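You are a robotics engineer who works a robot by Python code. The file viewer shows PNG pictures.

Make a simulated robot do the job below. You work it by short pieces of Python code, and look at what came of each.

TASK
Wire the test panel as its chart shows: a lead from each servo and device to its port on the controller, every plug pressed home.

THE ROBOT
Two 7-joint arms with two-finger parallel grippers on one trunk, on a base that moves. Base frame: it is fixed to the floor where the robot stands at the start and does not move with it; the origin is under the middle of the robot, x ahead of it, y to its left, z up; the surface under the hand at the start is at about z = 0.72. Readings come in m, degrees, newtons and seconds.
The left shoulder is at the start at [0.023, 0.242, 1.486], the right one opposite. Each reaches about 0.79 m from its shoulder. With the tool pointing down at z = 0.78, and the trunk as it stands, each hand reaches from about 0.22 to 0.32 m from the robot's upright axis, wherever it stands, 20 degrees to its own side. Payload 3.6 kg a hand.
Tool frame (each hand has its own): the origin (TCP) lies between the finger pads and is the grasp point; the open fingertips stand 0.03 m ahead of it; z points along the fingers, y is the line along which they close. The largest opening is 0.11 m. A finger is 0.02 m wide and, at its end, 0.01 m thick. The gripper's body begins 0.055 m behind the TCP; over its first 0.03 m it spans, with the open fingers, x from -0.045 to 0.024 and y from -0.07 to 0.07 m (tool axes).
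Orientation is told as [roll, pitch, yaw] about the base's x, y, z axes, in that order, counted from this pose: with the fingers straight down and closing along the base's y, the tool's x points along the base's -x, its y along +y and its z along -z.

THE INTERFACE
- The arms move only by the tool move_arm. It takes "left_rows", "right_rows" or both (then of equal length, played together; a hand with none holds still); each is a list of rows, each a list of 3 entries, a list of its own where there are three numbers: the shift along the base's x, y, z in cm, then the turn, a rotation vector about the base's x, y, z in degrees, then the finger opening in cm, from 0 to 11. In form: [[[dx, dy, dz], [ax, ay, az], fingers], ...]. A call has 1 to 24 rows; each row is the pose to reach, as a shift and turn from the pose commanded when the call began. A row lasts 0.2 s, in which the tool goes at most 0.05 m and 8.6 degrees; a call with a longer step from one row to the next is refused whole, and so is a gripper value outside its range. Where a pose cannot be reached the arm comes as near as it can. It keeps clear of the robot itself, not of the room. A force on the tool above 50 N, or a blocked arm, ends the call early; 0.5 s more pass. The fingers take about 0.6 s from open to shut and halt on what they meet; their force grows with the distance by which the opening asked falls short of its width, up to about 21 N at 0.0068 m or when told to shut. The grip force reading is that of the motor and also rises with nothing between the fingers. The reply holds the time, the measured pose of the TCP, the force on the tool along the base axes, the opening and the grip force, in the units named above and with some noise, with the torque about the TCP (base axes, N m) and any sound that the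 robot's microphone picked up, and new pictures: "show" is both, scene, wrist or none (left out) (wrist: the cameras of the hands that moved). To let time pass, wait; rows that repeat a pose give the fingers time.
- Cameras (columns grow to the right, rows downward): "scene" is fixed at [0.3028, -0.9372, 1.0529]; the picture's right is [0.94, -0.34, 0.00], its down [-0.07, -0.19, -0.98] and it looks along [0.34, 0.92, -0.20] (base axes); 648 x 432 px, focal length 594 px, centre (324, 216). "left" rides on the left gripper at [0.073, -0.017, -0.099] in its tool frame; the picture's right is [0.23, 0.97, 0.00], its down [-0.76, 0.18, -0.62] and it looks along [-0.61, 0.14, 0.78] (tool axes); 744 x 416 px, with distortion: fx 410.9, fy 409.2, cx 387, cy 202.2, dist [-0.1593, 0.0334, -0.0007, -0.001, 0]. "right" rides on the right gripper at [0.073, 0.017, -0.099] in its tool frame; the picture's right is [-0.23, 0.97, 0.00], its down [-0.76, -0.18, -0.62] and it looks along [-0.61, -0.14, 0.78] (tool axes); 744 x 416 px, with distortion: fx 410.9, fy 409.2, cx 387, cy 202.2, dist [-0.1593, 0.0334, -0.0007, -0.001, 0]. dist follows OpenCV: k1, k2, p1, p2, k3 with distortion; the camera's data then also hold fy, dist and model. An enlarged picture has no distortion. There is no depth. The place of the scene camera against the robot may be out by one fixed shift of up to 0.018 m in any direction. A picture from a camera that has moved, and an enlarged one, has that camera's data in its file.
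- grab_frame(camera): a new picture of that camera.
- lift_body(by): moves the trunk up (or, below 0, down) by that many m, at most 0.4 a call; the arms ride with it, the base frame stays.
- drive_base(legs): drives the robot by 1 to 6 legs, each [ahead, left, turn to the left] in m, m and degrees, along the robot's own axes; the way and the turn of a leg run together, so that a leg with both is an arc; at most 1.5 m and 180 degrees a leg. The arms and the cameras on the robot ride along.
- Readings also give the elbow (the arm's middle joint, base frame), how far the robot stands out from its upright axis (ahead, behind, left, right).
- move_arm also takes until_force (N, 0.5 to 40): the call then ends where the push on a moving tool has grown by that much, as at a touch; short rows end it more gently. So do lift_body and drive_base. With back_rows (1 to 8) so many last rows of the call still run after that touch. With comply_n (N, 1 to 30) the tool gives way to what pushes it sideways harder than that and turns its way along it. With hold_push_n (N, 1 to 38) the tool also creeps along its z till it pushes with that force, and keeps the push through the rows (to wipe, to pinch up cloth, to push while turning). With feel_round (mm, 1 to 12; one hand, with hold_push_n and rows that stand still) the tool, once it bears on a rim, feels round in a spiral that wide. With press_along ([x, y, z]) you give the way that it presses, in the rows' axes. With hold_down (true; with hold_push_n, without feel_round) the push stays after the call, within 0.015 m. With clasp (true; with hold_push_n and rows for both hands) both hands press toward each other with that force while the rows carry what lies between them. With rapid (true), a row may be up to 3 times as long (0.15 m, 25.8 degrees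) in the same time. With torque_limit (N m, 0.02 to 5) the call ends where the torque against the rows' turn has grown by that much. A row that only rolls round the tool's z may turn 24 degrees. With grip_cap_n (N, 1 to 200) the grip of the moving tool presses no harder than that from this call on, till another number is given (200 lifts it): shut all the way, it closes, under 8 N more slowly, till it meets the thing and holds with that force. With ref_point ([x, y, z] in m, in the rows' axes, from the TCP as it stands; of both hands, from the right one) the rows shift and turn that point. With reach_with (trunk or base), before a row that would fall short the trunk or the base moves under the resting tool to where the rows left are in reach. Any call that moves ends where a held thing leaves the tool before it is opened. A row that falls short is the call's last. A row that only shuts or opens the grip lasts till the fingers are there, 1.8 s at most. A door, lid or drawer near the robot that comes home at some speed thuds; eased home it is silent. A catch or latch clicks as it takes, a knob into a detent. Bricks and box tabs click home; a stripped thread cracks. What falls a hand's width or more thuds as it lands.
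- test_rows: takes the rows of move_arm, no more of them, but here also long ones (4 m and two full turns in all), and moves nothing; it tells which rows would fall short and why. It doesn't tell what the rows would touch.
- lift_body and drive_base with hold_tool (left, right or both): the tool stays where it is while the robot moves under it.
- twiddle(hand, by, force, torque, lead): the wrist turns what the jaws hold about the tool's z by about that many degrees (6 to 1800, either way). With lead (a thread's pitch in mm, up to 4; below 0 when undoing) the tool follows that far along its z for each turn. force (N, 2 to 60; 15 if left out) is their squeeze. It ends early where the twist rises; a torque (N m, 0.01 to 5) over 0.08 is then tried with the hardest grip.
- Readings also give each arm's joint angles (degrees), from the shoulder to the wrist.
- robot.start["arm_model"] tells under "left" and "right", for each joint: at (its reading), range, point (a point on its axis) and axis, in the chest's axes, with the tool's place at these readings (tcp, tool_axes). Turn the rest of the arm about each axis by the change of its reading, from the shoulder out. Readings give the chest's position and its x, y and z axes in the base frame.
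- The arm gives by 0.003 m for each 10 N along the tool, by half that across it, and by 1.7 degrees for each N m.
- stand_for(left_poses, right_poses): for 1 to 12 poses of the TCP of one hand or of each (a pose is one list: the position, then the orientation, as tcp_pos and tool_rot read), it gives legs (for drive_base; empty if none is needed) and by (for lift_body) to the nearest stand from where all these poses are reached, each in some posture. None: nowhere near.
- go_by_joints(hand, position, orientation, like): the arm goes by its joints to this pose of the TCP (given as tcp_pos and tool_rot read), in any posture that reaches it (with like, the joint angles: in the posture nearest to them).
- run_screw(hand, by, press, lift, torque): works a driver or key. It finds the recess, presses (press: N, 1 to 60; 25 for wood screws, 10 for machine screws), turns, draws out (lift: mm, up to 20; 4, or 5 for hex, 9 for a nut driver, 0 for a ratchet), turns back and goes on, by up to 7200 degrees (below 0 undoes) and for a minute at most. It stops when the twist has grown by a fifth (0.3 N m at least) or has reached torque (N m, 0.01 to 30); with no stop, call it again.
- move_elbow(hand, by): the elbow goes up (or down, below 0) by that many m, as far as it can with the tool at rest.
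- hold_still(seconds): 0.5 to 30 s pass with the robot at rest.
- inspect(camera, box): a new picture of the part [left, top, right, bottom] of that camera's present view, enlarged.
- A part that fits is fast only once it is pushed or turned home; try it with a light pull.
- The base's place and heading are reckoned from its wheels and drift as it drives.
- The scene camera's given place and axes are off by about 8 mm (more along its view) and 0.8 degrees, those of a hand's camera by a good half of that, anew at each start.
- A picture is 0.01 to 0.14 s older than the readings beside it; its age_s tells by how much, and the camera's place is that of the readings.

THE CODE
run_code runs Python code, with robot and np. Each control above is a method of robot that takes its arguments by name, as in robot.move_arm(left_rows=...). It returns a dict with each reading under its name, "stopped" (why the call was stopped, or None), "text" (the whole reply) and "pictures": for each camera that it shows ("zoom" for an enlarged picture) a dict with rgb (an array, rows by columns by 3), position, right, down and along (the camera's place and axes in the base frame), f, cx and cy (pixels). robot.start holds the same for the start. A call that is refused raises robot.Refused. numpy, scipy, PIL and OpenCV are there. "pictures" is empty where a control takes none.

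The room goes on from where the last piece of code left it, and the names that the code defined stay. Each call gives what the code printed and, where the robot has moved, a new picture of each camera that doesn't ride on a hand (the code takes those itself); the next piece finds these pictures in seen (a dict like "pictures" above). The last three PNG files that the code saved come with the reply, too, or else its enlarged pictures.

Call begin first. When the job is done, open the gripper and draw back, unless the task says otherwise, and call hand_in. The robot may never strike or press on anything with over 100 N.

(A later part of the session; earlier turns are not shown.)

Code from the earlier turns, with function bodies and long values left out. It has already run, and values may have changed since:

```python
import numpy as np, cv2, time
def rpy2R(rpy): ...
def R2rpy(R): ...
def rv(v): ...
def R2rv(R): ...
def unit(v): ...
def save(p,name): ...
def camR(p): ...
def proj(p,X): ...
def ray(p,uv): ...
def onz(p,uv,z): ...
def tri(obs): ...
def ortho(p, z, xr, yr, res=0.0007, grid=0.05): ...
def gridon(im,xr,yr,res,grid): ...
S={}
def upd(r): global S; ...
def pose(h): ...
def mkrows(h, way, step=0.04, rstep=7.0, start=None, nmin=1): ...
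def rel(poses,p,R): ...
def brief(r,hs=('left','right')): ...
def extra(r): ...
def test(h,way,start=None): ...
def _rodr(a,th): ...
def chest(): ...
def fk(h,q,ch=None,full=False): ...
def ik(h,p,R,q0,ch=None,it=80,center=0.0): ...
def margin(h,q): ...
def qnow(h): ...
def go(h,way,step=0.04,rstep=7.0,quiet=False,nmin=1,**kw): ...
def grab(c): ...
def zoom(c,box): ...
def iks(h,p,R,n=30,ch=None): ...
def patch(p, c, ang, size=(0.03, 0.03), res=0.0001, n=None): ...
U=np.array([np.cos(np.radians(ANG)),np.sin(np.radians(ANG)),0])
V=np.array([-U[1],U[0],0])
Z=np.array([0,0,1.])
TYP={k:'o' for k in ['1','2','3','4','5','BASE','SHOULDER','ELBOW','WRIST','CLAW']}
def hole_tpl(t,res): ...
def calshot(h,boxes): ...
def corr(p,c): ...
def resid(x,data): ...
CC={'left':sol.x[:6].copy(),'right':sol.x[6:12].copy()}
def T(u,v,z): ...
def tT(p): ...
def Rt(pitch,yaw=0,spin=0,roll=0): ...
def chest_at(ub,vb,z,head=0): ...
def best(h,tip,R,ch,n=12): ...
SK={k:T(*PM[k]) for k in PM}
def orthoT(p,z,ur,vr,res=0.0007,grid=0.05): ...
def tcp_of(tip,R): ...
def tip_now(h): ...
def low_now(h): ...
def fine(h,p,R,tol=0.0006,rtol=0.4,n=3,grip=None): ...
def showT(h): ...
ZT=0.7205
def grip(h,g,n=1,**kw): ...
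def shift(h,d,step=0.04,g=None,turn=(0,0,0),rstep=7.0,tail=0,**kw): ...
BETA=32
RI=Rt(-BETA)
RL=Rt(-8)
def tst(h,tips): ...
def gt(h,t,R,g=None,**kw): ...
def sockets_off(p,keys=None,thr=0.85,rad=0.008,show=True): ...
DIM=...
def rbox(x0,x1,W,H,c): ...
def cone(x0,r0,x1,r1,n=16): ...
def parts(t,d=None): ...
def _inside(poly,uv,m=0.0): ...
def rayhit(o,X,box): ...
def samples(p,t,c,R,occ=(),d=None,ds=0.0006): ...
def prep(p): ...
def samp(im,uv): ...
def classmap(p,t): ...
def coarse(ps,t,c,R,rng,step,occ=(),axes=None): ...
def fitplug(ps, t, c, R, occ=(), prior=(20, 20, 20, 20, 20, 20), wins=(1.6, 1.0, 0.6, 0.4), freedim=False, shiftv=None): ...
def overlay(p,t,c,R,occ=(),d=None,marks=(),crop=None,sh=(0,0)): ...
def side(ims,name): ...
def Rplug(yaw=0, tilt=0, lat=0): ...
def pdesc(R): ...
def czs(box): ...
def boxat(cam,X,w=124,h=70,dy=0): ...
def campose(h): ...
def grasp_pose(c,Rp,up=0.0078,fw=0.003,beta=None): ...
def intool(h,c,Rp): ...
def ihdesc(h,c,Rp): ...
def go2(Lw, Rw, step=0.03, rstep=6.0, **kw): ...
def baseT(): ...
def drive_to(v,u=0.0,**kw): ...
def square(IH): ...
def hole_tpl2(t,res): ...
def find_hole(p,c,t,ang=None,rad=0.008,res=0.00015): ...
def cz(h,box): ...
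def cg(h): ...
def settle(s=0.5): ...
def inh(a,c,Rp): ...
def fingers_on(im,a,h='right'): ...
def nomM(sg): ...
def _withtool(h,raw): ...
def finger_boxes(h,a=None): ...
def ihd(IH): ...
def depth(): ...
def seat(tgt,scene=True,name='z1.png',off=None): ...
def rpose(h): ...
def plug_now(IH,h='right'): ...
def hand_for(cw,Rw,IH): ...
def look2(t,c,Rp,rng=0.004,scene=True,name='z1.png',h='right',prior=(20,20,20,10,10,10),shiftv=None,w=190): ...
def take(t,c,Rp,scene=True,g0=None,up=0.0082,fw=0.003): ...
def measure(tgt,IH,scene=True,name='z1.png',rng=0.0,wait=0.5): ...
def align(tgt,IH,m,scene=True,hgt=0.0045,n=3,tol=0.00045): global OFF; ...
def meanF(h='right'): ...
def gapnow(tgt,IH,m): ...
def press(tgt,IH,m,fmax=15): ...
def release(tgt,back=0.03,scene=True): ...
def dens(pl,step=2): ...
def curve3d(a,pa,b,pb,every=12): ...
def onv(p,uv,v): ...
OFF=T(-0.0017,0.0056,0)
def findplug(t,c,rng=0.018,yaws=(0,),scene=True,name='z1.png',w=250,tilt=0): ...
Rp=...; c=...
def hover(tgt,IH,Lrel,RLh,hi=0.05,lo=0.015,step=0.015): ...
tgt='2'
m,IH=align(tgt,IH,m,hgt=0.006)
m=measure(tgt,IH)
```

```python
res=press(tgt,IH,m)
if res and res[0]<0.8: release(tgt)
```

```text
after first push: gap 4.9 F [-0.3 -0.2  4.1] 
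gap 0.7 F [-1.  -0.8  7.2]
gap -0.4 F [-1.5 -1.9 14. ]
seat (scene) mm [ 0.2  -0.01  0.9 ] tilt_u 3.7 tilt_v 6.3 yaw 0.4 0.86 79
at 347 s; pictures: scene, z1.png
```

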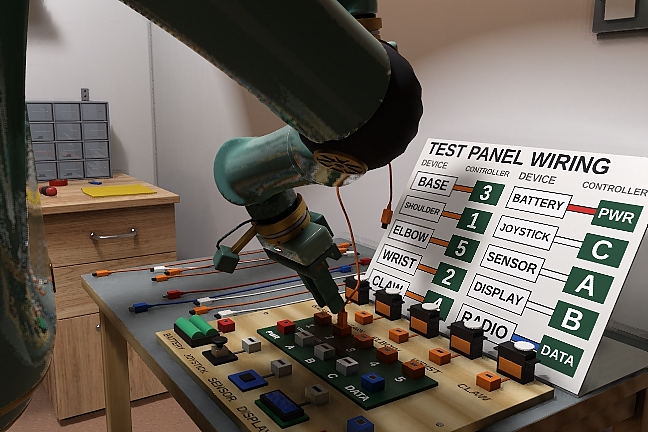

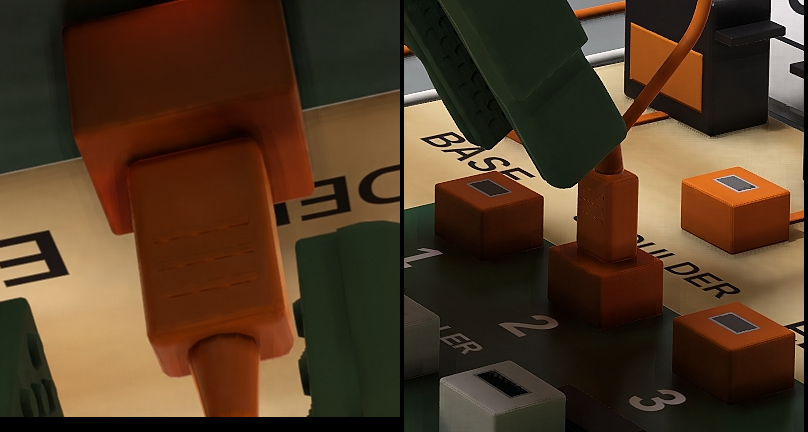

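```python
gt('right',(0.47,-0.37,0.83),RI,3.2,step=0.02); gt('right',(0.44,-0.44,0.87),RI,3.2)
gt('left',(0.56,-0.375,0.98),Rt(-8,0,-80),rstep=6,step=0.01); RL2=Rt(-8,0,-160)
gt('left',(0.575,-0.415,0.968),RL2,rstep=6,step=0.01); showT('left')
gt('right',(0.485,-0.425,0.86),RI,3.2); settle(5)
c,Rp,inf=findplug('o',T(0.54,-0.425,0.835),0.021,yaws=(0,35,-35,90))
```

```text
left tipT [ 0.5754 -0.4142  0.9675] rpyT [   2.5    7.4 -159.9] F [0.1, 0.1, -0.8] gap 0.0021 q [97, 11, -90, 73, 115, -104, -65] elb [ 0.39 -0.17  1.19]
plug [ 0.543  -0.4228  0.8553] tilt_u 15.5 tilt_v 6.4 yaw 20.1 inl 0.78 n 254 scene moved [-0.2  1.3  1.3]
at 362 s; pictures: scene, z1.png
```

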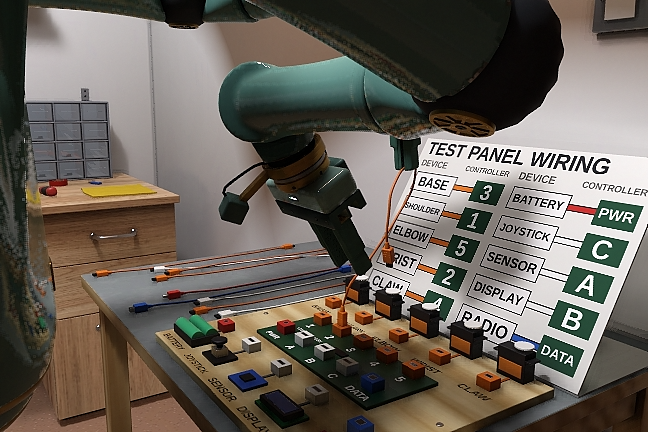

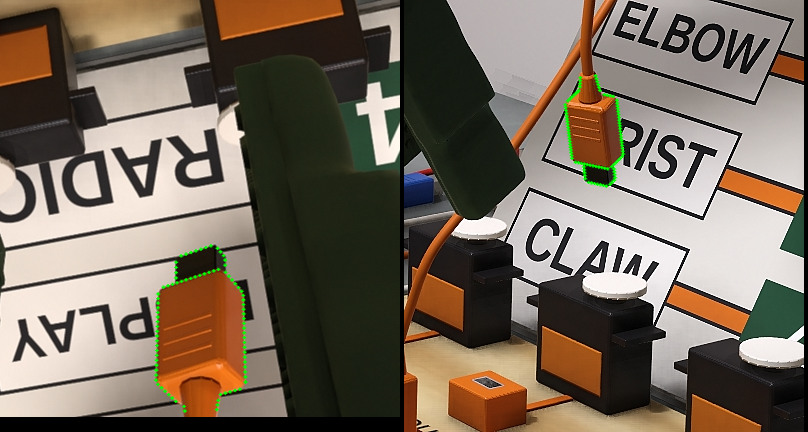

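```python
gt('right',(0.485,-0.44,0.885),Rt(-45,20),3.2); settle()
c,Rp,inf,vs=look2('o',c,Rp,rng=0.003,prior=(5,5,5,10,10,10),name=None)
IH=take('o',c,Rp); showT('right')
```

```text
plug [ 0.5416 -0.4217  0.855 ] tilt_u 15.2 tilt_v 6.2 yaw 22.3 sc 3.1 inl 0.76 n 226 | fingertip (up,w,fw) [ 46.3   4.8 -51.6] lean 29.0 side 0.7 twist 2.2 [ 0. -0.]
plug [ 0.5407 -0.4232  0.8559] tilt_u 15.2 tilt_v 6.5 yaw 20.9 sc 3.1 inl 0.72 n 206 | fingertip (up,w,fw) [6.7 0.2 4.6] lean 32.0 side 0.1 twist -1.5 [ 0. -0.]
plug [ 0.5419 -0.4213  0.8541] tilt_u 16.2 tilt_v 6.6 yaw 20.4 sc 2.8 inl 0.85 n 151 | fingertip (up,w,fw) [10.3  0.1  0.5] lean 31.0 side -0.2 twist -1.9 [ 0. -0.]
gap 0.0123 grip 20.7
right tipT [ 0.5421 -0.4211  0.8651] rpyT [ -0.  -48.3  22.3] F [0.5, 1.3, -0.3] gap 0.0123 q [79, 18, -102, 103, 39, -75, 105] elb [ 0.36 -0.76  1.09]
at 369 s; pictures: scene, z1.png
```

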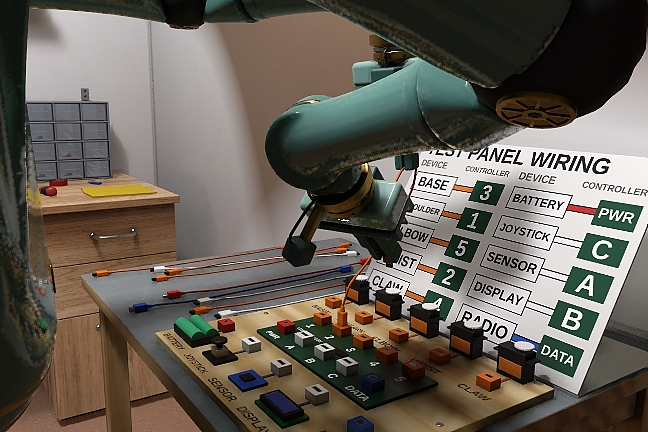

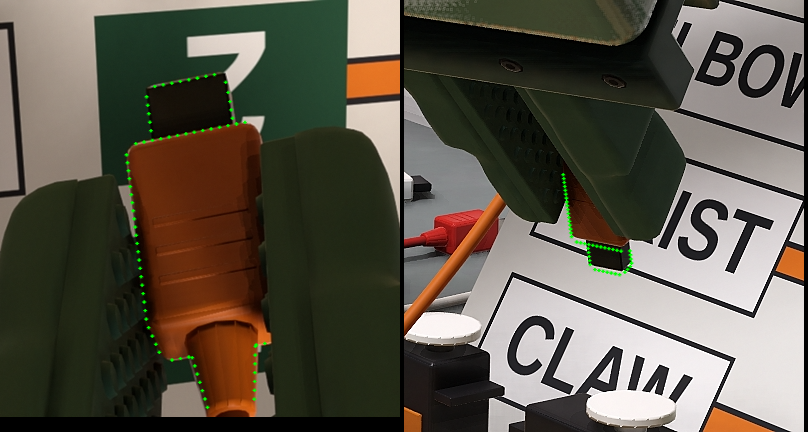

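```python
tgt='WRIST'; RL2=Rt(-15,0,-160)
ok=hover(tgt,IH,(0.04,0.02,0.108),RL2); showT('left'); showT('right')
if ok:
    m=measure(tgt,IH,wait=1.0,rng=0.001)
```

```text
left tipT [ 0.6281 -0.4508  0.8542] rpyT [   5.2   13.9 -159.2] F [-0.7, 0.0, 0.2] gap 0.0021 q [85, -2, -93, 50, 94, -84, -80] elb [ 0.38 -0.24  1.12]
right tipT [ 0.5901 -0.472   0.7729] rpyT [ -0.2 -31.1   0.2] F [0.0, -1.0, -0.3] gap 0.0123 q [75, 10, -100, 74, 59, -75, 103] elb [ 0.35 -0.71  1.06]
hand: hole off [-5.3  3.9  0. ] sc 0.97 plug-model [ 1.1 -0.1 -0.8] inl 0.94 n 54 TIP-HOLE [ 5.8 -0.9  6.8]
both: scene hole (array([0.1, 0.1, 0. ]), 0.95) tilt_u 0.8 tilt_v 1.3 yaw 0.4 inl 0.84 n 68 TIP-HOLE [ 5.4 -0.8  7.1]
at 374 s; pictures: scene, z1.png
```

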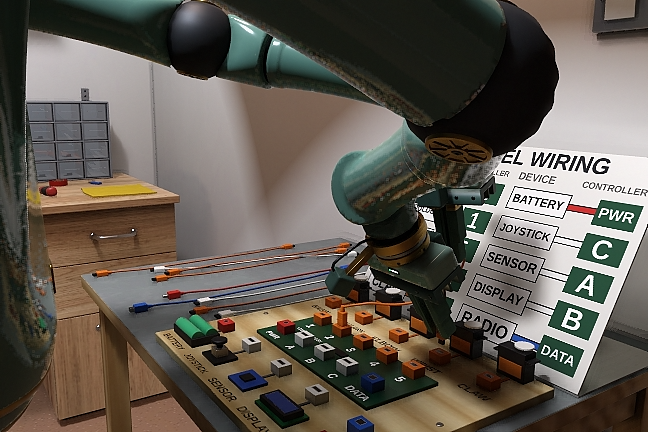

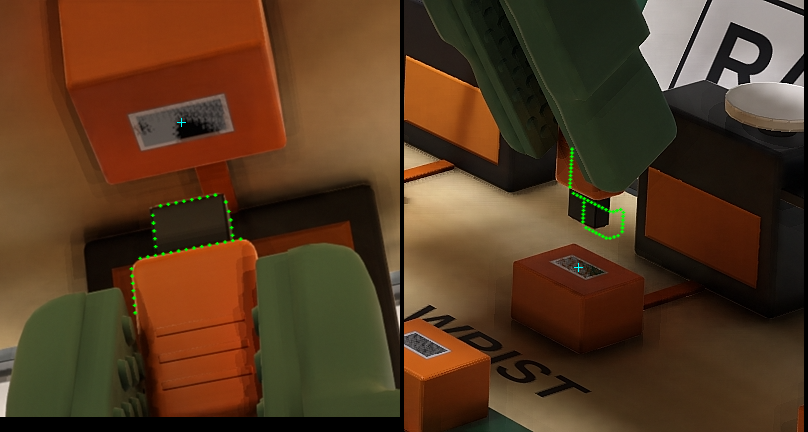

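```python
def measure(tgt,IH,scene=True,name='z1.png',rng=0.0015,wait=0.6,hole=None):
    if wait: settle(wait)
    t=TYP[tgt]; c,Rp=plug_now(IH)
    a=cz('right',boxat('right',c+0.004*Rp[:,0],200,112)); occ=finger_boxes('right',a)
    p,R=a['tool']; c=p+0.03*R[:,2]+R@IH[0]; Rp=R@IH[1]
    h=find_hole(a,SK[tgt]+OFF,t,rad=0.009)
    c_=coarse([a],t,c,Rp,(rng,rng,0),0.0004,occ,axes=camR(a).T)[0] if rng else c
    c1,R1,inf=fitplug([a],t,c_,Rp,occ,prior=(0.7,0.7,0.7,0.5,0.7,0.5),wins=(0.8,0.5,0.4))
    Lt=DIM[t][3]*1e-3
    out=dict(a=a,h=h,c1=c1,R1=R1,n1=inf['n']*inf['inl']); 
    so=(h[0]-SK[tgt]) if h is not None else OFF; out['so']=so
    ims=[overlay(a,t,c1,R1,occ,crop=400,marks=[SK[tgt]+so])]
    out['e1']=tT(c1+Lt*R1[:,0]-SK[tgt]-so)
    s='hole %s sc %.2f dplug %s inl %.2f/%d HAND %s'%(np.round(tT(so)[:2]*1e3,1),h[1] if h else 0,np.round(tT(c1-c)*1e3,1),inf['inl'],inf['n'],np.round(out['e1']*1e3,1))
    if scene:
        b=corr(zoom('scene',boxat('scene',c-0.004*Z,108,72)),CC['scene']); b['position']=b['position']+so
        d=unit(c1-a['position']); c2,sc=coarse([b],t,c1,R1,(0.007,0,0),0.0003,occ,axes=[d,V,Z])
        occ2=[(o[0]+c2-c1,)+o[1:] for o in occ]
        c2,R2,inf2=fitplug([a,b],t,c2,R1,occ2,prior=(2,2,2,0.5,1.5,0.5),wins=(0.9,0.6,0.4))
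        out.update(b=b,c2=c2,R2=R2,e2=tT(c2+Lt*R2[:,0]-SK[tgt]-so),n2=inf2['n']*inf2['inl'])
        s+=' | sc %.1f %s inl %.2f/%d BOTH %s'%(sc,pdesc(R2),inf2['inl'],inf2['n'],np.round(out['e2']*1e3,1))
        ims.append(overlay(b,t,c2,R2,occ2,crop=400,marks=[SK[tgt]+so]))
    print(s); out['ims']=ims
    if name: side(ims,name)
    return out
def align(tgt,IH,m,scene=True,hgt=0.006,n=4,tol=0.0005):
    global OFF
    key='e2' if scene else 'e1'
    for i in range(n):
        e=m[key]
        if m['h'] is None or m['h'][1]<0.72: print('hole not sure'); side(m['ims'],'z1.png'); m['ok']=False; return m
        OFF=m['so']
        if np.hypot(e[0],e[1])<tol and e[2]<0.009: m['ok']=True; break
        if np.hypot(e[0],e[1])>0.01: print('too far off',e); m['ok']=False; break
        shift('right',T(-e[0],-e[1],hgt-e[2]))
        m=measure(tgt,IH,scene=scene,name=None); m['ok']=np.hypot(*m[key][:2])<0.0008
    side(m['ims'],'z1.png')
    return m
m=measure(tgt,IH,name=None); m=align(tgt,IH,m)
```

```text
hole [-5.1  3.9] sc 0.97 dplug [ 0.1  0.2 -0.1] inl 0.82/68 HAND [ 4.4 -0.2  7.6] | sc 2.5 tilt_u 0.7 tilt_v 0.1 yaw 0.1 inl 0.74/132 BOTH [1.7 0.1 9.5]
hole [-4.8  3.2] sc 0.94 dplug [-0. -0.  0.] inl 0.96/70 HAND [ 1.2 -0.9  4.8] | sc 2.8 tilt_u 0.9 tilt_v -0.6 yaw -1.4 inl 0.83/132 BOTH [-0.5 -0.7  6. ]
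hole [-4.7  3.2] sc 0.97 dplug [ 0. -0. -0.] inl 0.97/68 HAND [ 1.7 -0.9  5.1] | sc 2.8 tilt_u 0.8 tilt_v -0.7 yaw -1.3 inl 0.82/131 BOTH [-0.  -0.7  6.3]
hole [-4.8  3.9] sc 0.95 dplug [ 0.1 -0.  -0. ] inl 0.91/69 HAND [ 3.  -0.7  3.7] | sc 2.8 tilt_u -0.8 tilt_v -0.3 yaw -0.1 inl 0.71/134 BOTH [-0.1 -0.2  5.4]
at 378 s; pictures: scene, z1.png
```

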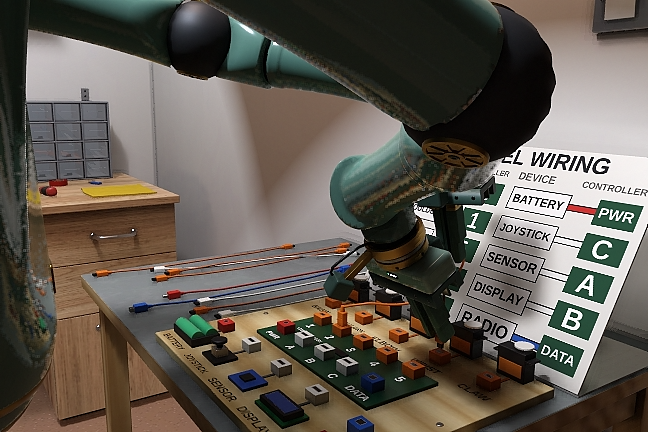

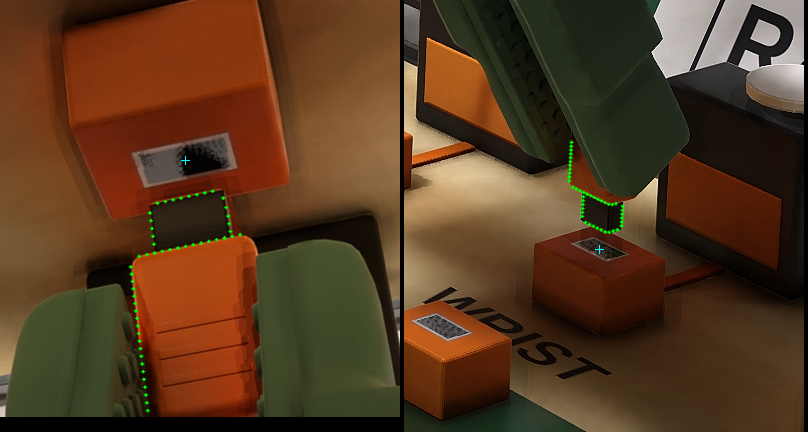

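```python
def seatgap(b,tgt,c0,occ=()):
    # height of the body's front face over the socket, from one side view: 1-D search on the body's and the cone's outline
    t=TYP[tgt]; best=[]
    for tu in (-2,0,2):
        Rp=Rplug(0,tu); sm=samples(b,t,c0,Rp,occ,ds=0.0004); k=sm[2]!=1; X,N=sm[0][k],sm[1][k]
        for dz in np.arange(-1.0,7,0.1):
            for du in (-0.4,0,0.4):
                uv=proj(b,c0+T(du*1e-3,0,dz*1e-3)+X@Rp.T); e=np.minimum(np.linalg.norm(samp(prep(b),uv+N*1.2)-samp(prep(b),uv-N*1.2),axis=-1)/12,1)
                best.append((e.mean(),dz))
    return max(best)
def release(tgt,back=0.034,scene=True):
    shift('right',[0,0,0.004]); grip('right',DIM[TYP[tgt]][1]/10+0.8)
    p,R=pose('right'); shift('right',-back*R[:,2]-0.008*U,step=0.012); settle()
    vs=seat(tgt,scene)
    if scene: print('seat (score, gap mm)',np.round(seatgap(vs[1],tgt,SK[tgt]+OFF,finger_boxes('right')),2))
    return vs
res=press(tgt,IH,m)
if res and res[0]<0.8: vs=release(tgt)
b=czs(boxat('scene',SK['2']+OFF+0.008*Z,108,72)); print('port 2',seatgap(b,'2',SK['2']+OFF))
save(np.hstack([cv2.imread('z1.png')[...,::-1],b['rgb'][:,200:450]]),'z1.png')
```

```text
after first push: gap 5.8 F [-1.4 -1.3  6.3] 
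sits on the rim
port 2 (np.float32(0.960587), np.float64(-0.8))
Traceback (most recent call last):
  File "code67", line 21, in <module>
    save(np.hstack([cv2.imread('z1.png')[...,::-1],b['rgb'][:,200:450]]),'z1.png')
         ~~~~~~~~~^^^^^^^^^^^^^^^^^^^^^^^^^^^^^^^^^^^^^^^^^^^^^^^^^^^^^^
ValueError: all the input array dimensions except for the concatenation axis must match exactly, but along dimension 0, the array at index 0 has size 417 and the array at index 1 has size 432
at 381 s; pictures: scene, z1.png
```

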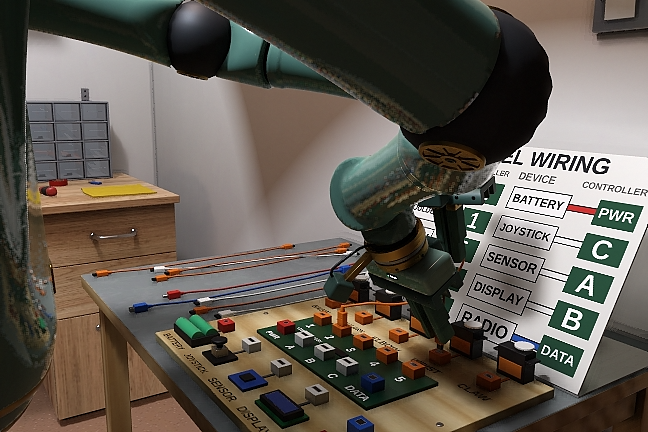

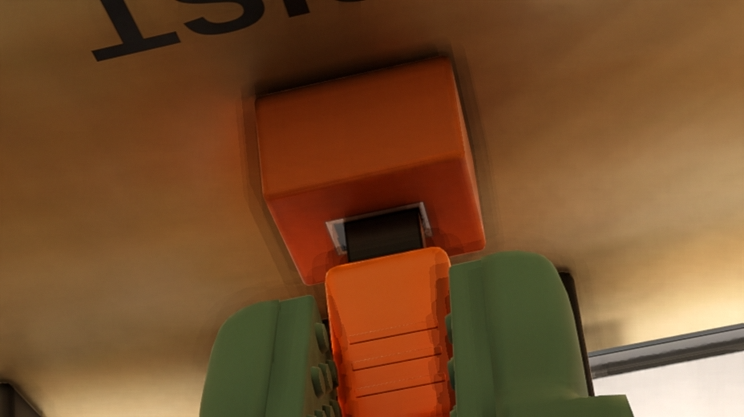

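```python
def press(tgt,IH,m,fmax=15):
    key='e2' if 'e2' in m else 'e1'; h0=m[key][2]; Lt=DIM[TYP[tgt]][3]
    r=shift('right',[0,0,-(h0+0.0058)],step=0.001,until_force=9)
    F=meanF(); g,a=gapnow(tgt,IH,m); print('push: gap %.1f F'%g,np.round(F,1),'stop' if r['stopped'] else '',end='; ')
    if g>Lt-1.8 and F[2]>7:
        print('sits on the rim'); shift('right',[0,0,0.008]); save(a,'z2.png'); return False
    for i in range(6):
        need=max(0.0012,g*1e-3*0.8+(fmax-F[2])*0.00035)
        r=shift('right',[0,0,-min(need,0.006)],step=0.001,until_force=float(np.clip(fmax+1-F[2],2,20)))
        if 'sound' in r['text'] or 'click' in r['text']: extra(r)
        F=meanF(); g,a=gapnow(tgt,IH,m); print('gap %.1f F'%g,np.round(F,1),end='; ')
        if F[2]>fmax-2.5: break
    print()
    return g,F,a
m=measure(tgt,IH,name=None); m=align(tgt,IH,m)
if m['ok']:
    res=press(tgt,IH,m)
    if res and res[0]<1.5: vs=release(tgt)
```

```text
hole [-2.4  3.1] sc 0.67 dplug [-0.1 -0.  -0. ] inl 0.97/71 HAND [-0.7  0.2  2.4] | sc 1.8 tilt_u -1.3 tilt_v -0.0 yaw -0.0 inl 0.83/118 BOTH [0.2 0.1 1.6]
hole not sure
at 382 s; pictures: scene, z1.png
```

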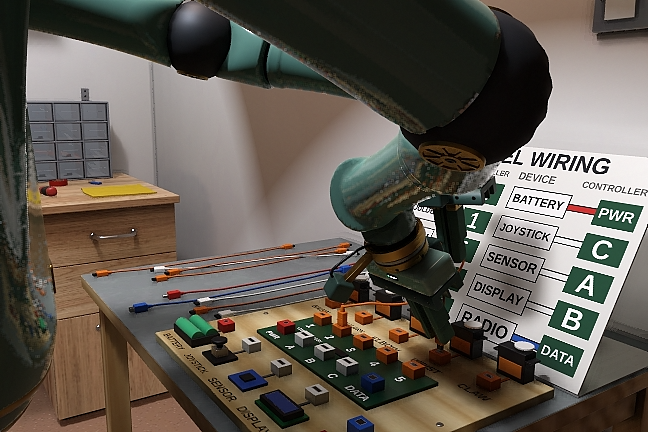

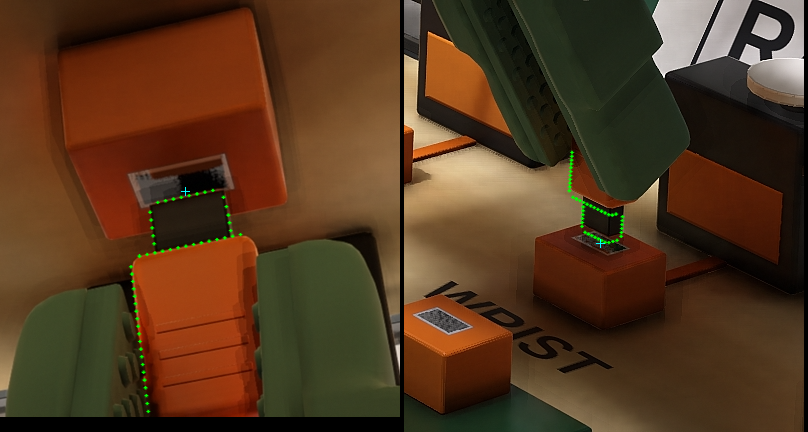

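```python
shift('right',[0,0,0.004])
m=measure(tgt,IH,name=None); m=align(tgt,IH,m,hgt=0.007)
if m['ok']:
    res=press(tgt,IH,m)
    if res and res[0]<1.5: vs=release(tgt)
```

```text
hole [-4.2  4.4] sc 0.97 dplug [ 0. -0. -0.] inl 0.94/69 HAND [1.7 0.6 5.2] | sc 2.8 tilt_u 0.9 tilt_v -0.4 yaw -0.2 inl 0.73/132 BOTH [0.3 0.8 6.2]
hole [-4.1  5.4] sc 0.97 dplug [ 0. -0.  0.] inl 0.94/69 HAND [ 2.5 -0.3  5.9] | sc 2.6 tilt_u 1.0 tilt_v -0.7 yaw -0.1 inl 0.73/132 BOTH [ 0.2 -0.   7.5]
push: gap 5.2 F [0.9 0.1 5.6] ; gap 0.5 F [0.3 0.5 7.8]; gap -0.3 F [ 0.5 -0.9 14.4]; 
seat (score, gap mm) [ 0.96 -0.2 ]
at 394 s; pictures: scene, z1.png
```

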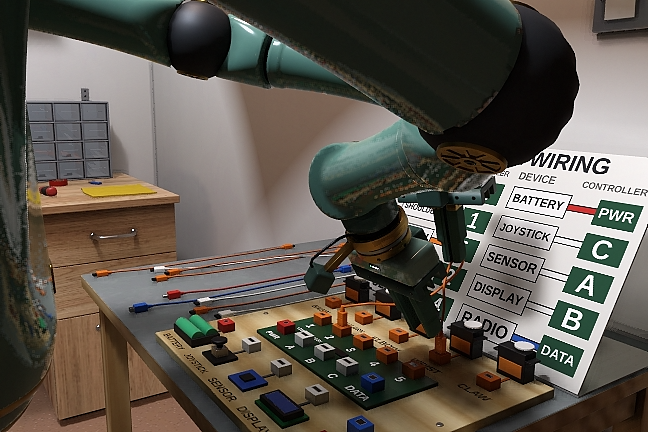

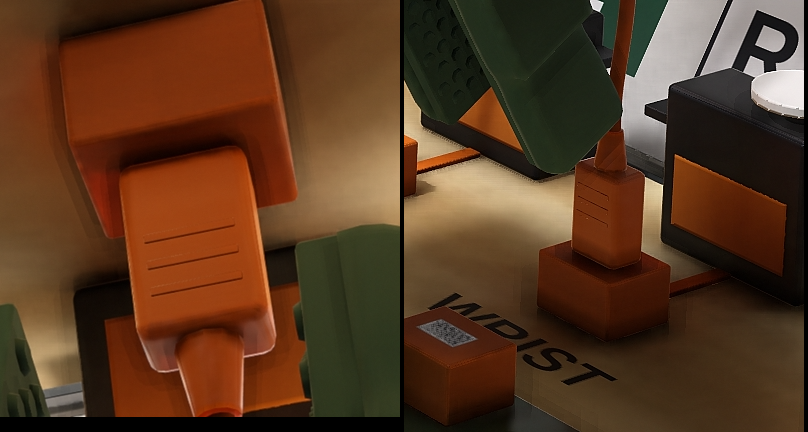

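```python
gt('right',(0.52,-0.48,0.83),RI,3.0,step=0.015,until_force=3); gt('right',(0.43,-0.50,0.90),Rt(-25,10),8.0); settle()
save(cg('right'),'r.png'); save(czs([300,200,540,380]),'z1.png')
```

```text
at 399 s; pictures: scene, r.png, z1.png
```

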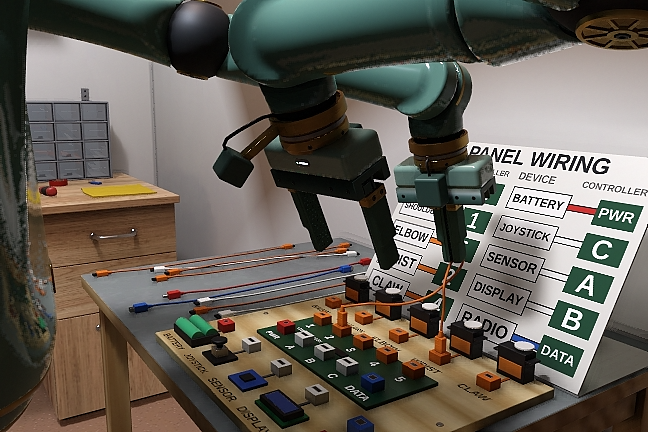

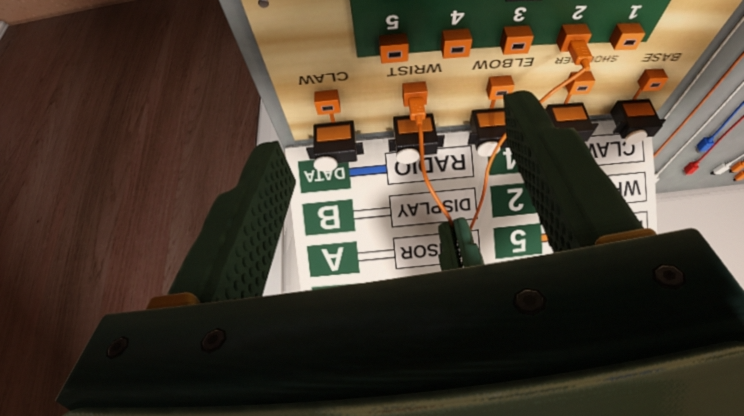

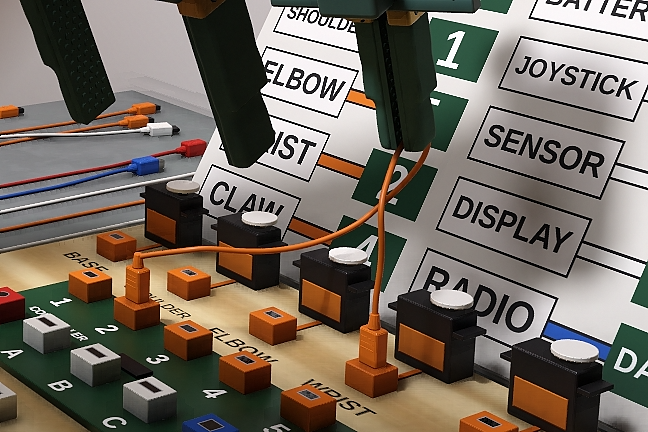

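```python
RLl=Rt(-25,0,-160)
r=gt('left',np.array([0.654,-0.455,0.808])+tT(OFF),RLl,step=0.006,rstep=2,until_force=2.5); showT('left')
grip('left',4.0,2); settle(1)
p,R=pose('left'); r=shift('left',-0.03*R[:,2],step=0.006,until_force=2.5); print(r['stopped']); settle(1)
save(cg('right'),'r.png'); save(czs([300,200,540,380]),'z1.png')
```

```text
left tipT [ 0.6493 -0.4486  0.8071] rpyT [   9.6   23.2 -158. ] F [0.7, -0.1, 0.2] gap 0.0021 q [80, -2, -97, 48, 77, -70, -78] elb [ 0.37 -0.25  1.09]
None
at 406 s; pictures: scene, r.png, z1.png
```

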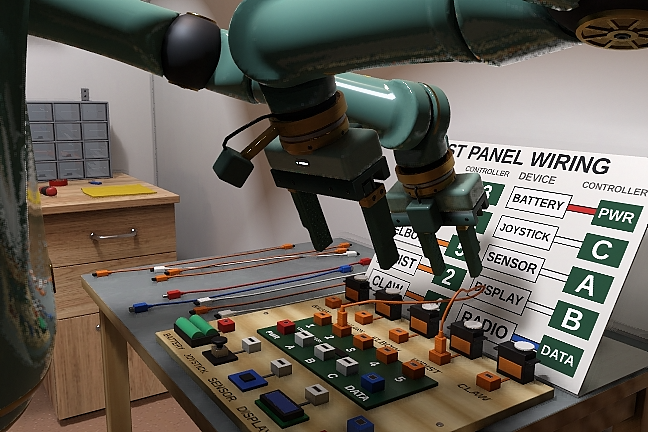

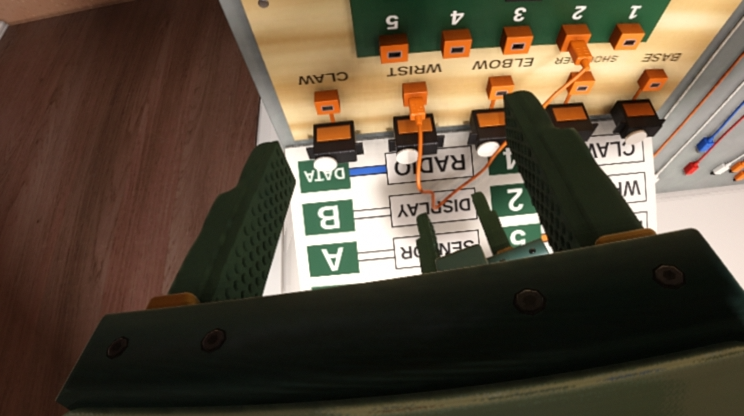

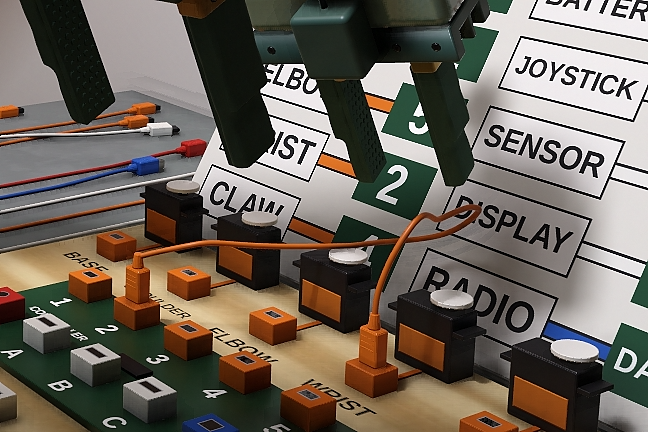

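```python
r=shift('left',T(-0.03,0,0.07),step=0.012,until_force=2.5); print(r['stopped'])
gt('left',(0.53,-0.25,1.0),Rt(-8,0,-170),3.0)
gt('right',(0.52,-0.42,0.95),Rt(0,0,10),11); settle()
a=cz('right',[200,0,600,224]); save(a,'z1.png'); o=sockets_off(a)
gt('right',(0.42,-0.62,0.97),RI,3.2)
drive_to(-0.2)
gt('left',(0.50,0.08,0.95),Rt(-8,0,180),3.0); showT('left'); settle()
pl=cg('left'); save(orthoT(pl,0.722,(0.28,0.66),(-0.2,0.25),0.0007),'o1.png')
```

```text
None
1 [-1.3  6.3  0. ] 0.99; 3 [-2.  6.  0.] 0.99; 4 [-2.3  6.   0. ] 0.99; 5 [-2.6  6.   0. ] 0.99; SHOULDER [-1.3  6.   0. ] 0.98; ELBOW [-1.9  5.7  0. ] 0.98; CLAW [-3.1  5.8  0. ] 0.98; 
base [ 0.0052 -0.2088 12.4   ]
left tipT [0.5001 0.0799 0.9491] rpyT [  0.3   8.2 179.9] F [0.9, -0.8, 0.3] gap 0.0302 q [93, 60, -89, 110, 111, -100, -98] elb [0.26 0.29 1.18]
at 418 s; pictures: scene, z1.png, o1.png
```

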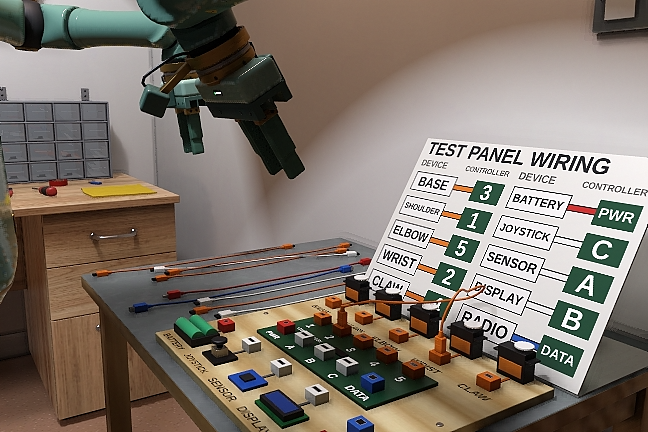

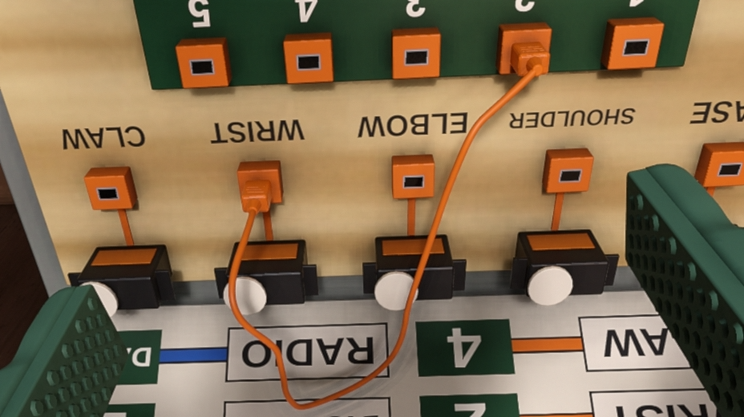

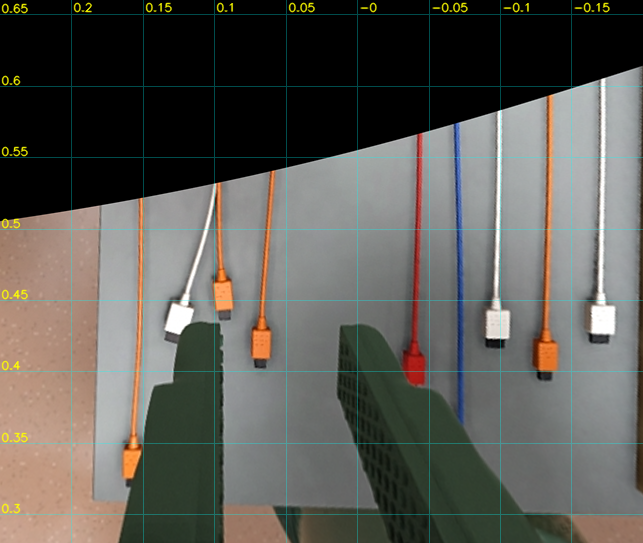

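```python
def cord_v(p,t,u,v,half=0.012):
    vs=np.arange(v-half,v+half,0.0002); us=np.arange(u-0.008,u+0.008,0.0005)
    P=us[:,None,None]*U+vs[None,:,None]*V+(ZT+0.0017)*Z
    im=samp(p['rgb'].astype(np.float32),proj(p,P))
    if t=='w': g=im.min(2).mean(0)
    elif t=='b': g=(im[...,2]-im[...,0]).mean(0)
    else: g=(im[...,0]-im[...,2]).mean(0)
    g=g-np.median(g); w=np.clip(g-0.5*g.max(),0,None)
    return float((w*vs).sum()/w.sum()), float(g.max()), float((w>0).sum()*0.2)
def pick_cord(t,u,v,spin=180,pitch=-8,g=1.6,lift=0.05):
    R=Rt(pitch,0,spin)
    gt('left',(u,v,0.82),R,g); gt('left',(u,v,0.755),R,g,step=0.02); settle()
    p=cg('left'); sg=1 if abs(spin)>90 else -1
    vc,con,wd=cord_v(p,t,u+sg*0.008,v); pt,Rr=p['tool']; tp=tT(pt+0.03*Rr[:,2]); print('cord at %.4f contrast %.0f width %.1f mm; fingertip'%(vc,con,wd),tp)
    if con<25 or wd>5.5: save(p,'l.png'); print('cord not sure'); return False
    shift('left',T(u-tp[0],vc-tp[1],-(tp[2]-ZT-0.011)),step=0.01)
    r=shift('left',[0,0,-0.016],step=0.001,until_force=2.5)
    if not r['stopped']: print('no touch'); return False
    shift('left',[0,0,0.0004]); grip('left',0); print('gap',S['left_finger_gap'],'low',round(low_now('left'),4))
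    shift('left',[0,0,lift],step=0.01); print('gap',S['left_finger_gap'])
    return 0.001<S['left_finger_gap']<0.004
ok=pick_cord('o',0.463,0.153); save(grab('left'),'l.png')
```

```text
cord at 0.1525 contrast 116 width 2.8 mm; fingertip [0.4658 0.1504 0.7521]
gap 0.0022 low 0.7201
gap 0.0022
at 428 s; pictures: scene, l.png
```

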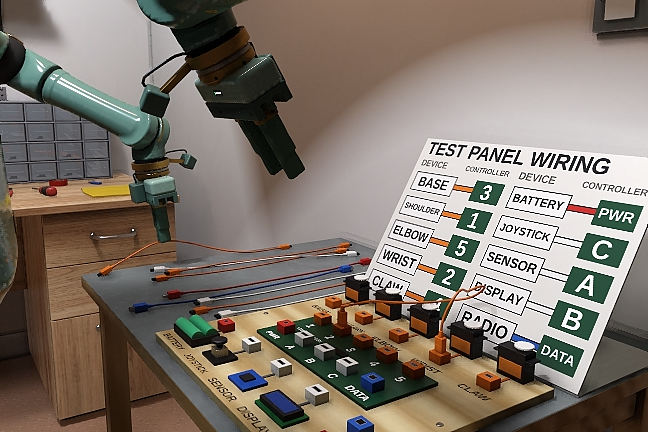

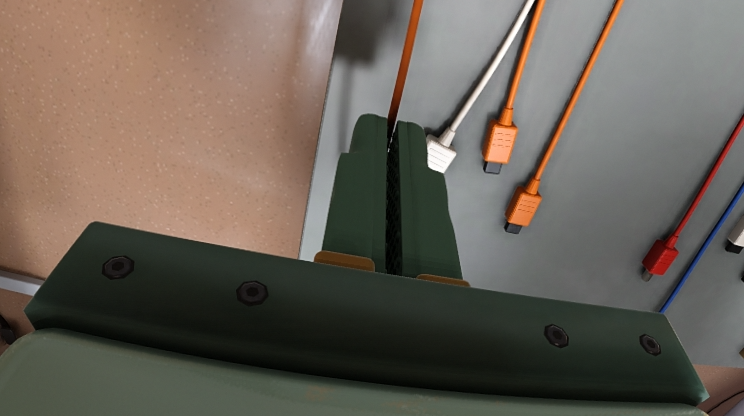

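```python
def lift_lead(u,v,ulift=0.54):
    R=pose('left')[1]
    gt('left',((u+ulift)/2,v,0.86),R,step=0.02); gt('left',(ulift,v,1.0),R,step=0.02); gt('left',(ulift,v,1.115),R,step=0.025)
def to_station(vb,vs,spin180=True,u=0.55,z=1.115):
    b=baseT(); vrel=vs-vb
    if spin180:
        gt('left',(u,b[1]+vrel+0.12,z),Rt(-8,0,270),step=0.02,rstep=6)
    gt('left',(u,b[1]+vrel,z),RL,step=0.02,rstep=6)
    drive_to(vb); gt('left',(u,vs,z),RL); showT('left')
def reloc(h='right',box=(130,0,560,240),show=False):
    global OFF
    a=cz(h,list(box)); o=sockets_off(a,keys=[k for k in SK if k not in DONE],thr=0.9,rad=0.014,show=show)
    if o:
        d=np.array([o[k][0]-SK[k] for k in o]); OFF=np.median(d,0); print('OFF',np.round(tT(OFF)*1e3,1),len(o),'spread',np.round(d.std(0)[:2]*1e3,1))
    else: print('no sockets seen')
    return a
DONE={'2','WRIST'}
lift_lead(0.463,0.1525); to_station(-0.45,-0.40)
gt('right',(0.42,-0.42,0.92),RI,3.2); gt('right',(0.46,-0.40,0.882),RI,3.2); settle(6)
a=reloc()
c,Rp,inf=findplug('o',T(0.515,-0.40,0.858),0.021,yaws=(0,))
```

```text
base [ 0.0023 -0.4465 12.2   ]
left tipT [ 0.5491 -0.3995  1.1167] rpyT [ 0.  -8.   0.2] F [1.1, -0.1, 0.0] gap 0.0022 q [132, 11, -116, 77, 148, -93, 85] elb [ 0.34 -0.18  1.35]
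OFF [-0.4  3.7  0. ] 6 spread [0.8 0.5]
plug [ 0.5234 -0.4009  0.8324] tilt_u 1.3 tilt_v -0.8 yaw 5.8 inl 0.87 n 267 scene moved [-2.7  2.1  2.4]
at 453 s; pictures: scene, z1.png
```

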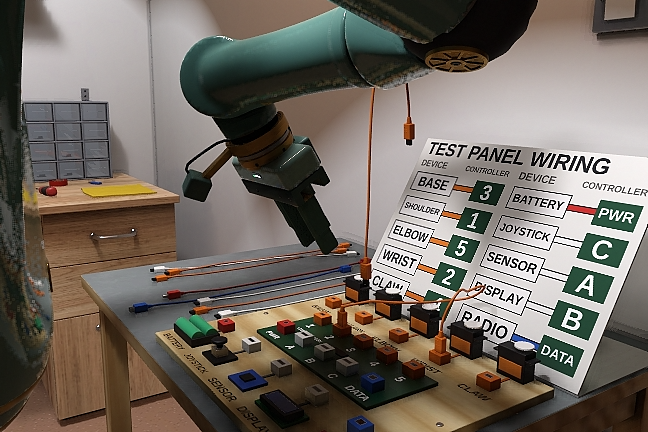

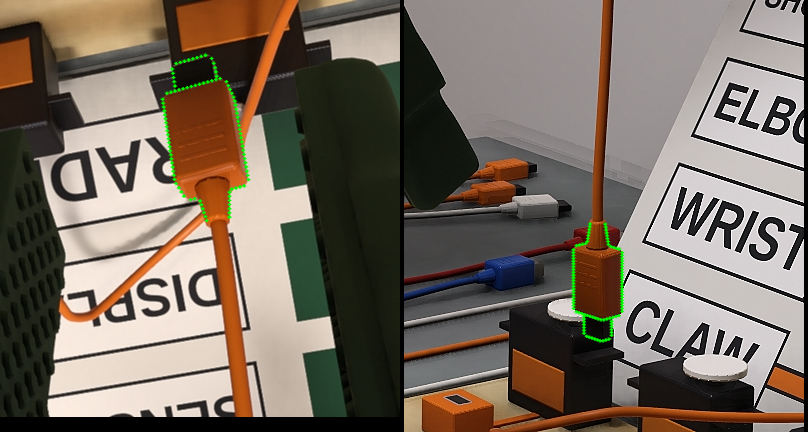

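```python
Llong=tip_now('left')[2]-c[2]; print(Llong)
IH=take('o',c,Rp)
if IH is not None:
    tgt='5'; ok=hover(tgt,IH,(0.03,0.025,Llong-0.008),RL,hi=0.06,lo=0.017); showT('left'); showT('right')
    if ok: m=measure(tgt,IH,wait=1.0,name=None); m=align(tgt,IH,m,hgt=0.007)
```

```text
0.2842165485434105
plug [ 0.5247 -0.4014  0.8312] tilt_u 0.8 tilt_v -0.7 yaw 6.3 sc 2.9 inl 0.75 n 191 | fingertip (up,w,fw) [8.7 1.6 4.8] lean 32.5 side 0.3 twist 0.6 [ 0. -0.]
plug [ 0.5253 -0.4014  0.8308] tilt_u 3.2 tilt_v -1.1 yaw 5.3 sc 2.5 inl 0.77 n 141 | fingertip (up,w,fw) [ 9.8 -0.   1.8] lean 30.0 side -0.2 twist -0.3 [ 0. -0.]
gap 0.012 grip 21.1
left tipT [ 0.5577 -0.4668  1.0268] rpyT [-0.1 -7.8  0.2] F [-0.4, -0.3, 0.0] gap 0.0022 q [120, 0, -115, 69, 138, -86, 88] elb [ 0.37 -0.23  1.3 ]
right tipT [ 0.531  -0.4896  0.7775] rpyT [  0.1 -29.7   0.2] F [-0.1, 0.1, -0.1] gap 0.012 q [75, 17, -103, 92, 59, -82, 114] elb [ 0.35 -0.75  1.07]
hole [-1.8  4.7] sc 0.98 dplug [ 0.1  0.  -0.1] inl 0.89/70 HAND [ 1.  -0.7  9.1] | sc 2.8 tilt_u -0.8 tilt_v -0.6 yaw 0.1 inl 0.84/131 BOTH [-0.2 -0.6  9.9]
hole [-2.   4.2] sc 0.98 dplug [ 0.1  0.  -0.1] inl 0.90/69 HAND [ 1.7 -0.7  6.2] | sc 2.7 tilt_u -0.6 tilt_v -0.6 yaw 0.2 inl 0.84/131 BOTH [ 0.7 -0.6  6.8]
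hole [-2.1  4.1] sc 0.98 dplug [ 0.1  0.  -0.1] inl 0.89/71 HAND [ 1.3 -0.1  6.6] | sc 2.7 tilt_u -0.9 tilt_v -0.6 yaw 0.2 inl 0.86/132 BOTH [ 0.3 -0.   7.3]
at 467 s; pictures: scene, z1.png
```

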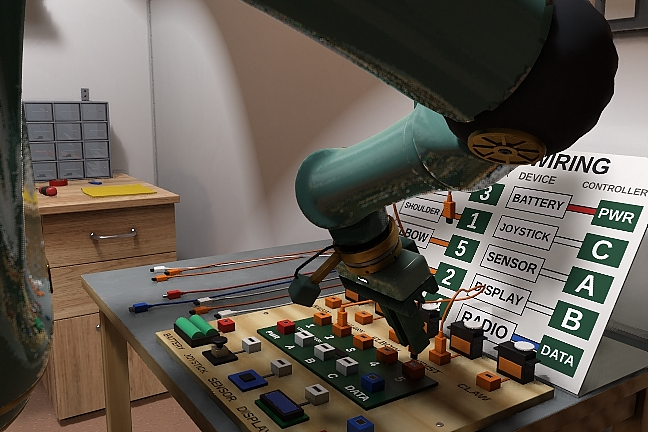

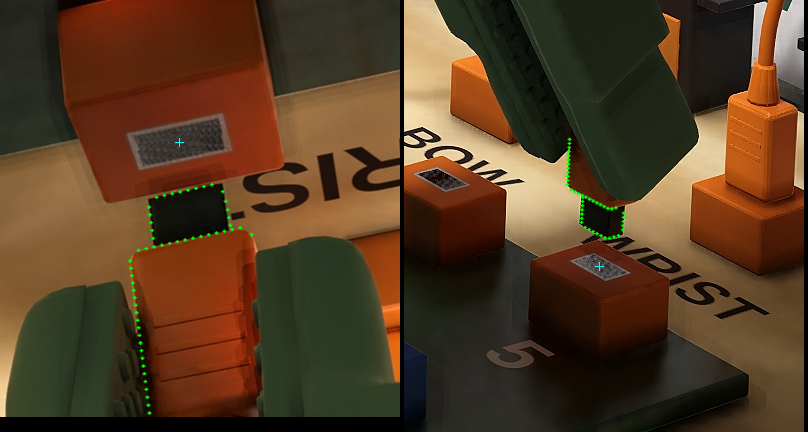

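```python
def second_setup(first,Lpos,spin,Llong,t,look=(-0.088,0.0,-0.10),hang=0.135):
    s=tT(SK[first]+OFF)
    r=shift('right',T(-0.035,0,0.04),step=0.012,until_force=3,g=3.2)
    gt('right',(min(0.44,Lpos[0]-0.13),Lpos[1],0.92),RI,3.2)
    top=(s[0]+0.012,s[1]+0.005,s[2]+Llong-0.012)
    gt('left',top,Rt(-8,0,spin/2),rstep=6,step=0.01); gt('left',top,Rt(-8,0,spin),rstep=6,step=0.01)
    gt('left',Lpos,Rt(-8,0,spin),step=0.01); showT('left')
    d=0.033*np.array([np.cos(np.radians(spin)),np.sin(np.radians(spin)),0]); cg_=np.array(Lpos)+d-[0,0,hang]
    gt('right',cg_+[-0.056,0,0.024],RI,3.2); settle(5)
    return findplug(t,T(*cg_),0.021,yaws=(0,30,-30),name='z2.png')
res=press(tgt,IH,m)
if res and res[0]<1.5:
    vs=release(tgt); DONE.add(tgt)
    c,Rp,inf=second_setup('5',(0.575,-0.44,1.005),-195,Llong,'o')
```

```text
push: gap 3.8 F [1.6 0.3 5.1] ; gap -0.3 F [-2.2 -1.6 11.4]; gap -1.3 F [-1.  -0.2 13.1]; 
seat (score, gap mm) [ 0.92 -0.4 ]
left tipT [ 0.5745 -0.4398  1.0037] rpyT [ -1.9   7.8 164.9] F [0.4, 0.0, -0.4] gap 0.0022 q [94, 6, -79, 69, 114, -117, -94] elb [ 0.38 -0.2   1.18]
plug [ 0.5382 -0.4406  0.8851] tilt_u -2.7 tilt_v -2.2 yaw -26.4 inl 0.93 n 262 scene moved [0.2 0.4 0. ]
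at 496 s; pictures: scene, z1.png, z2.png
```

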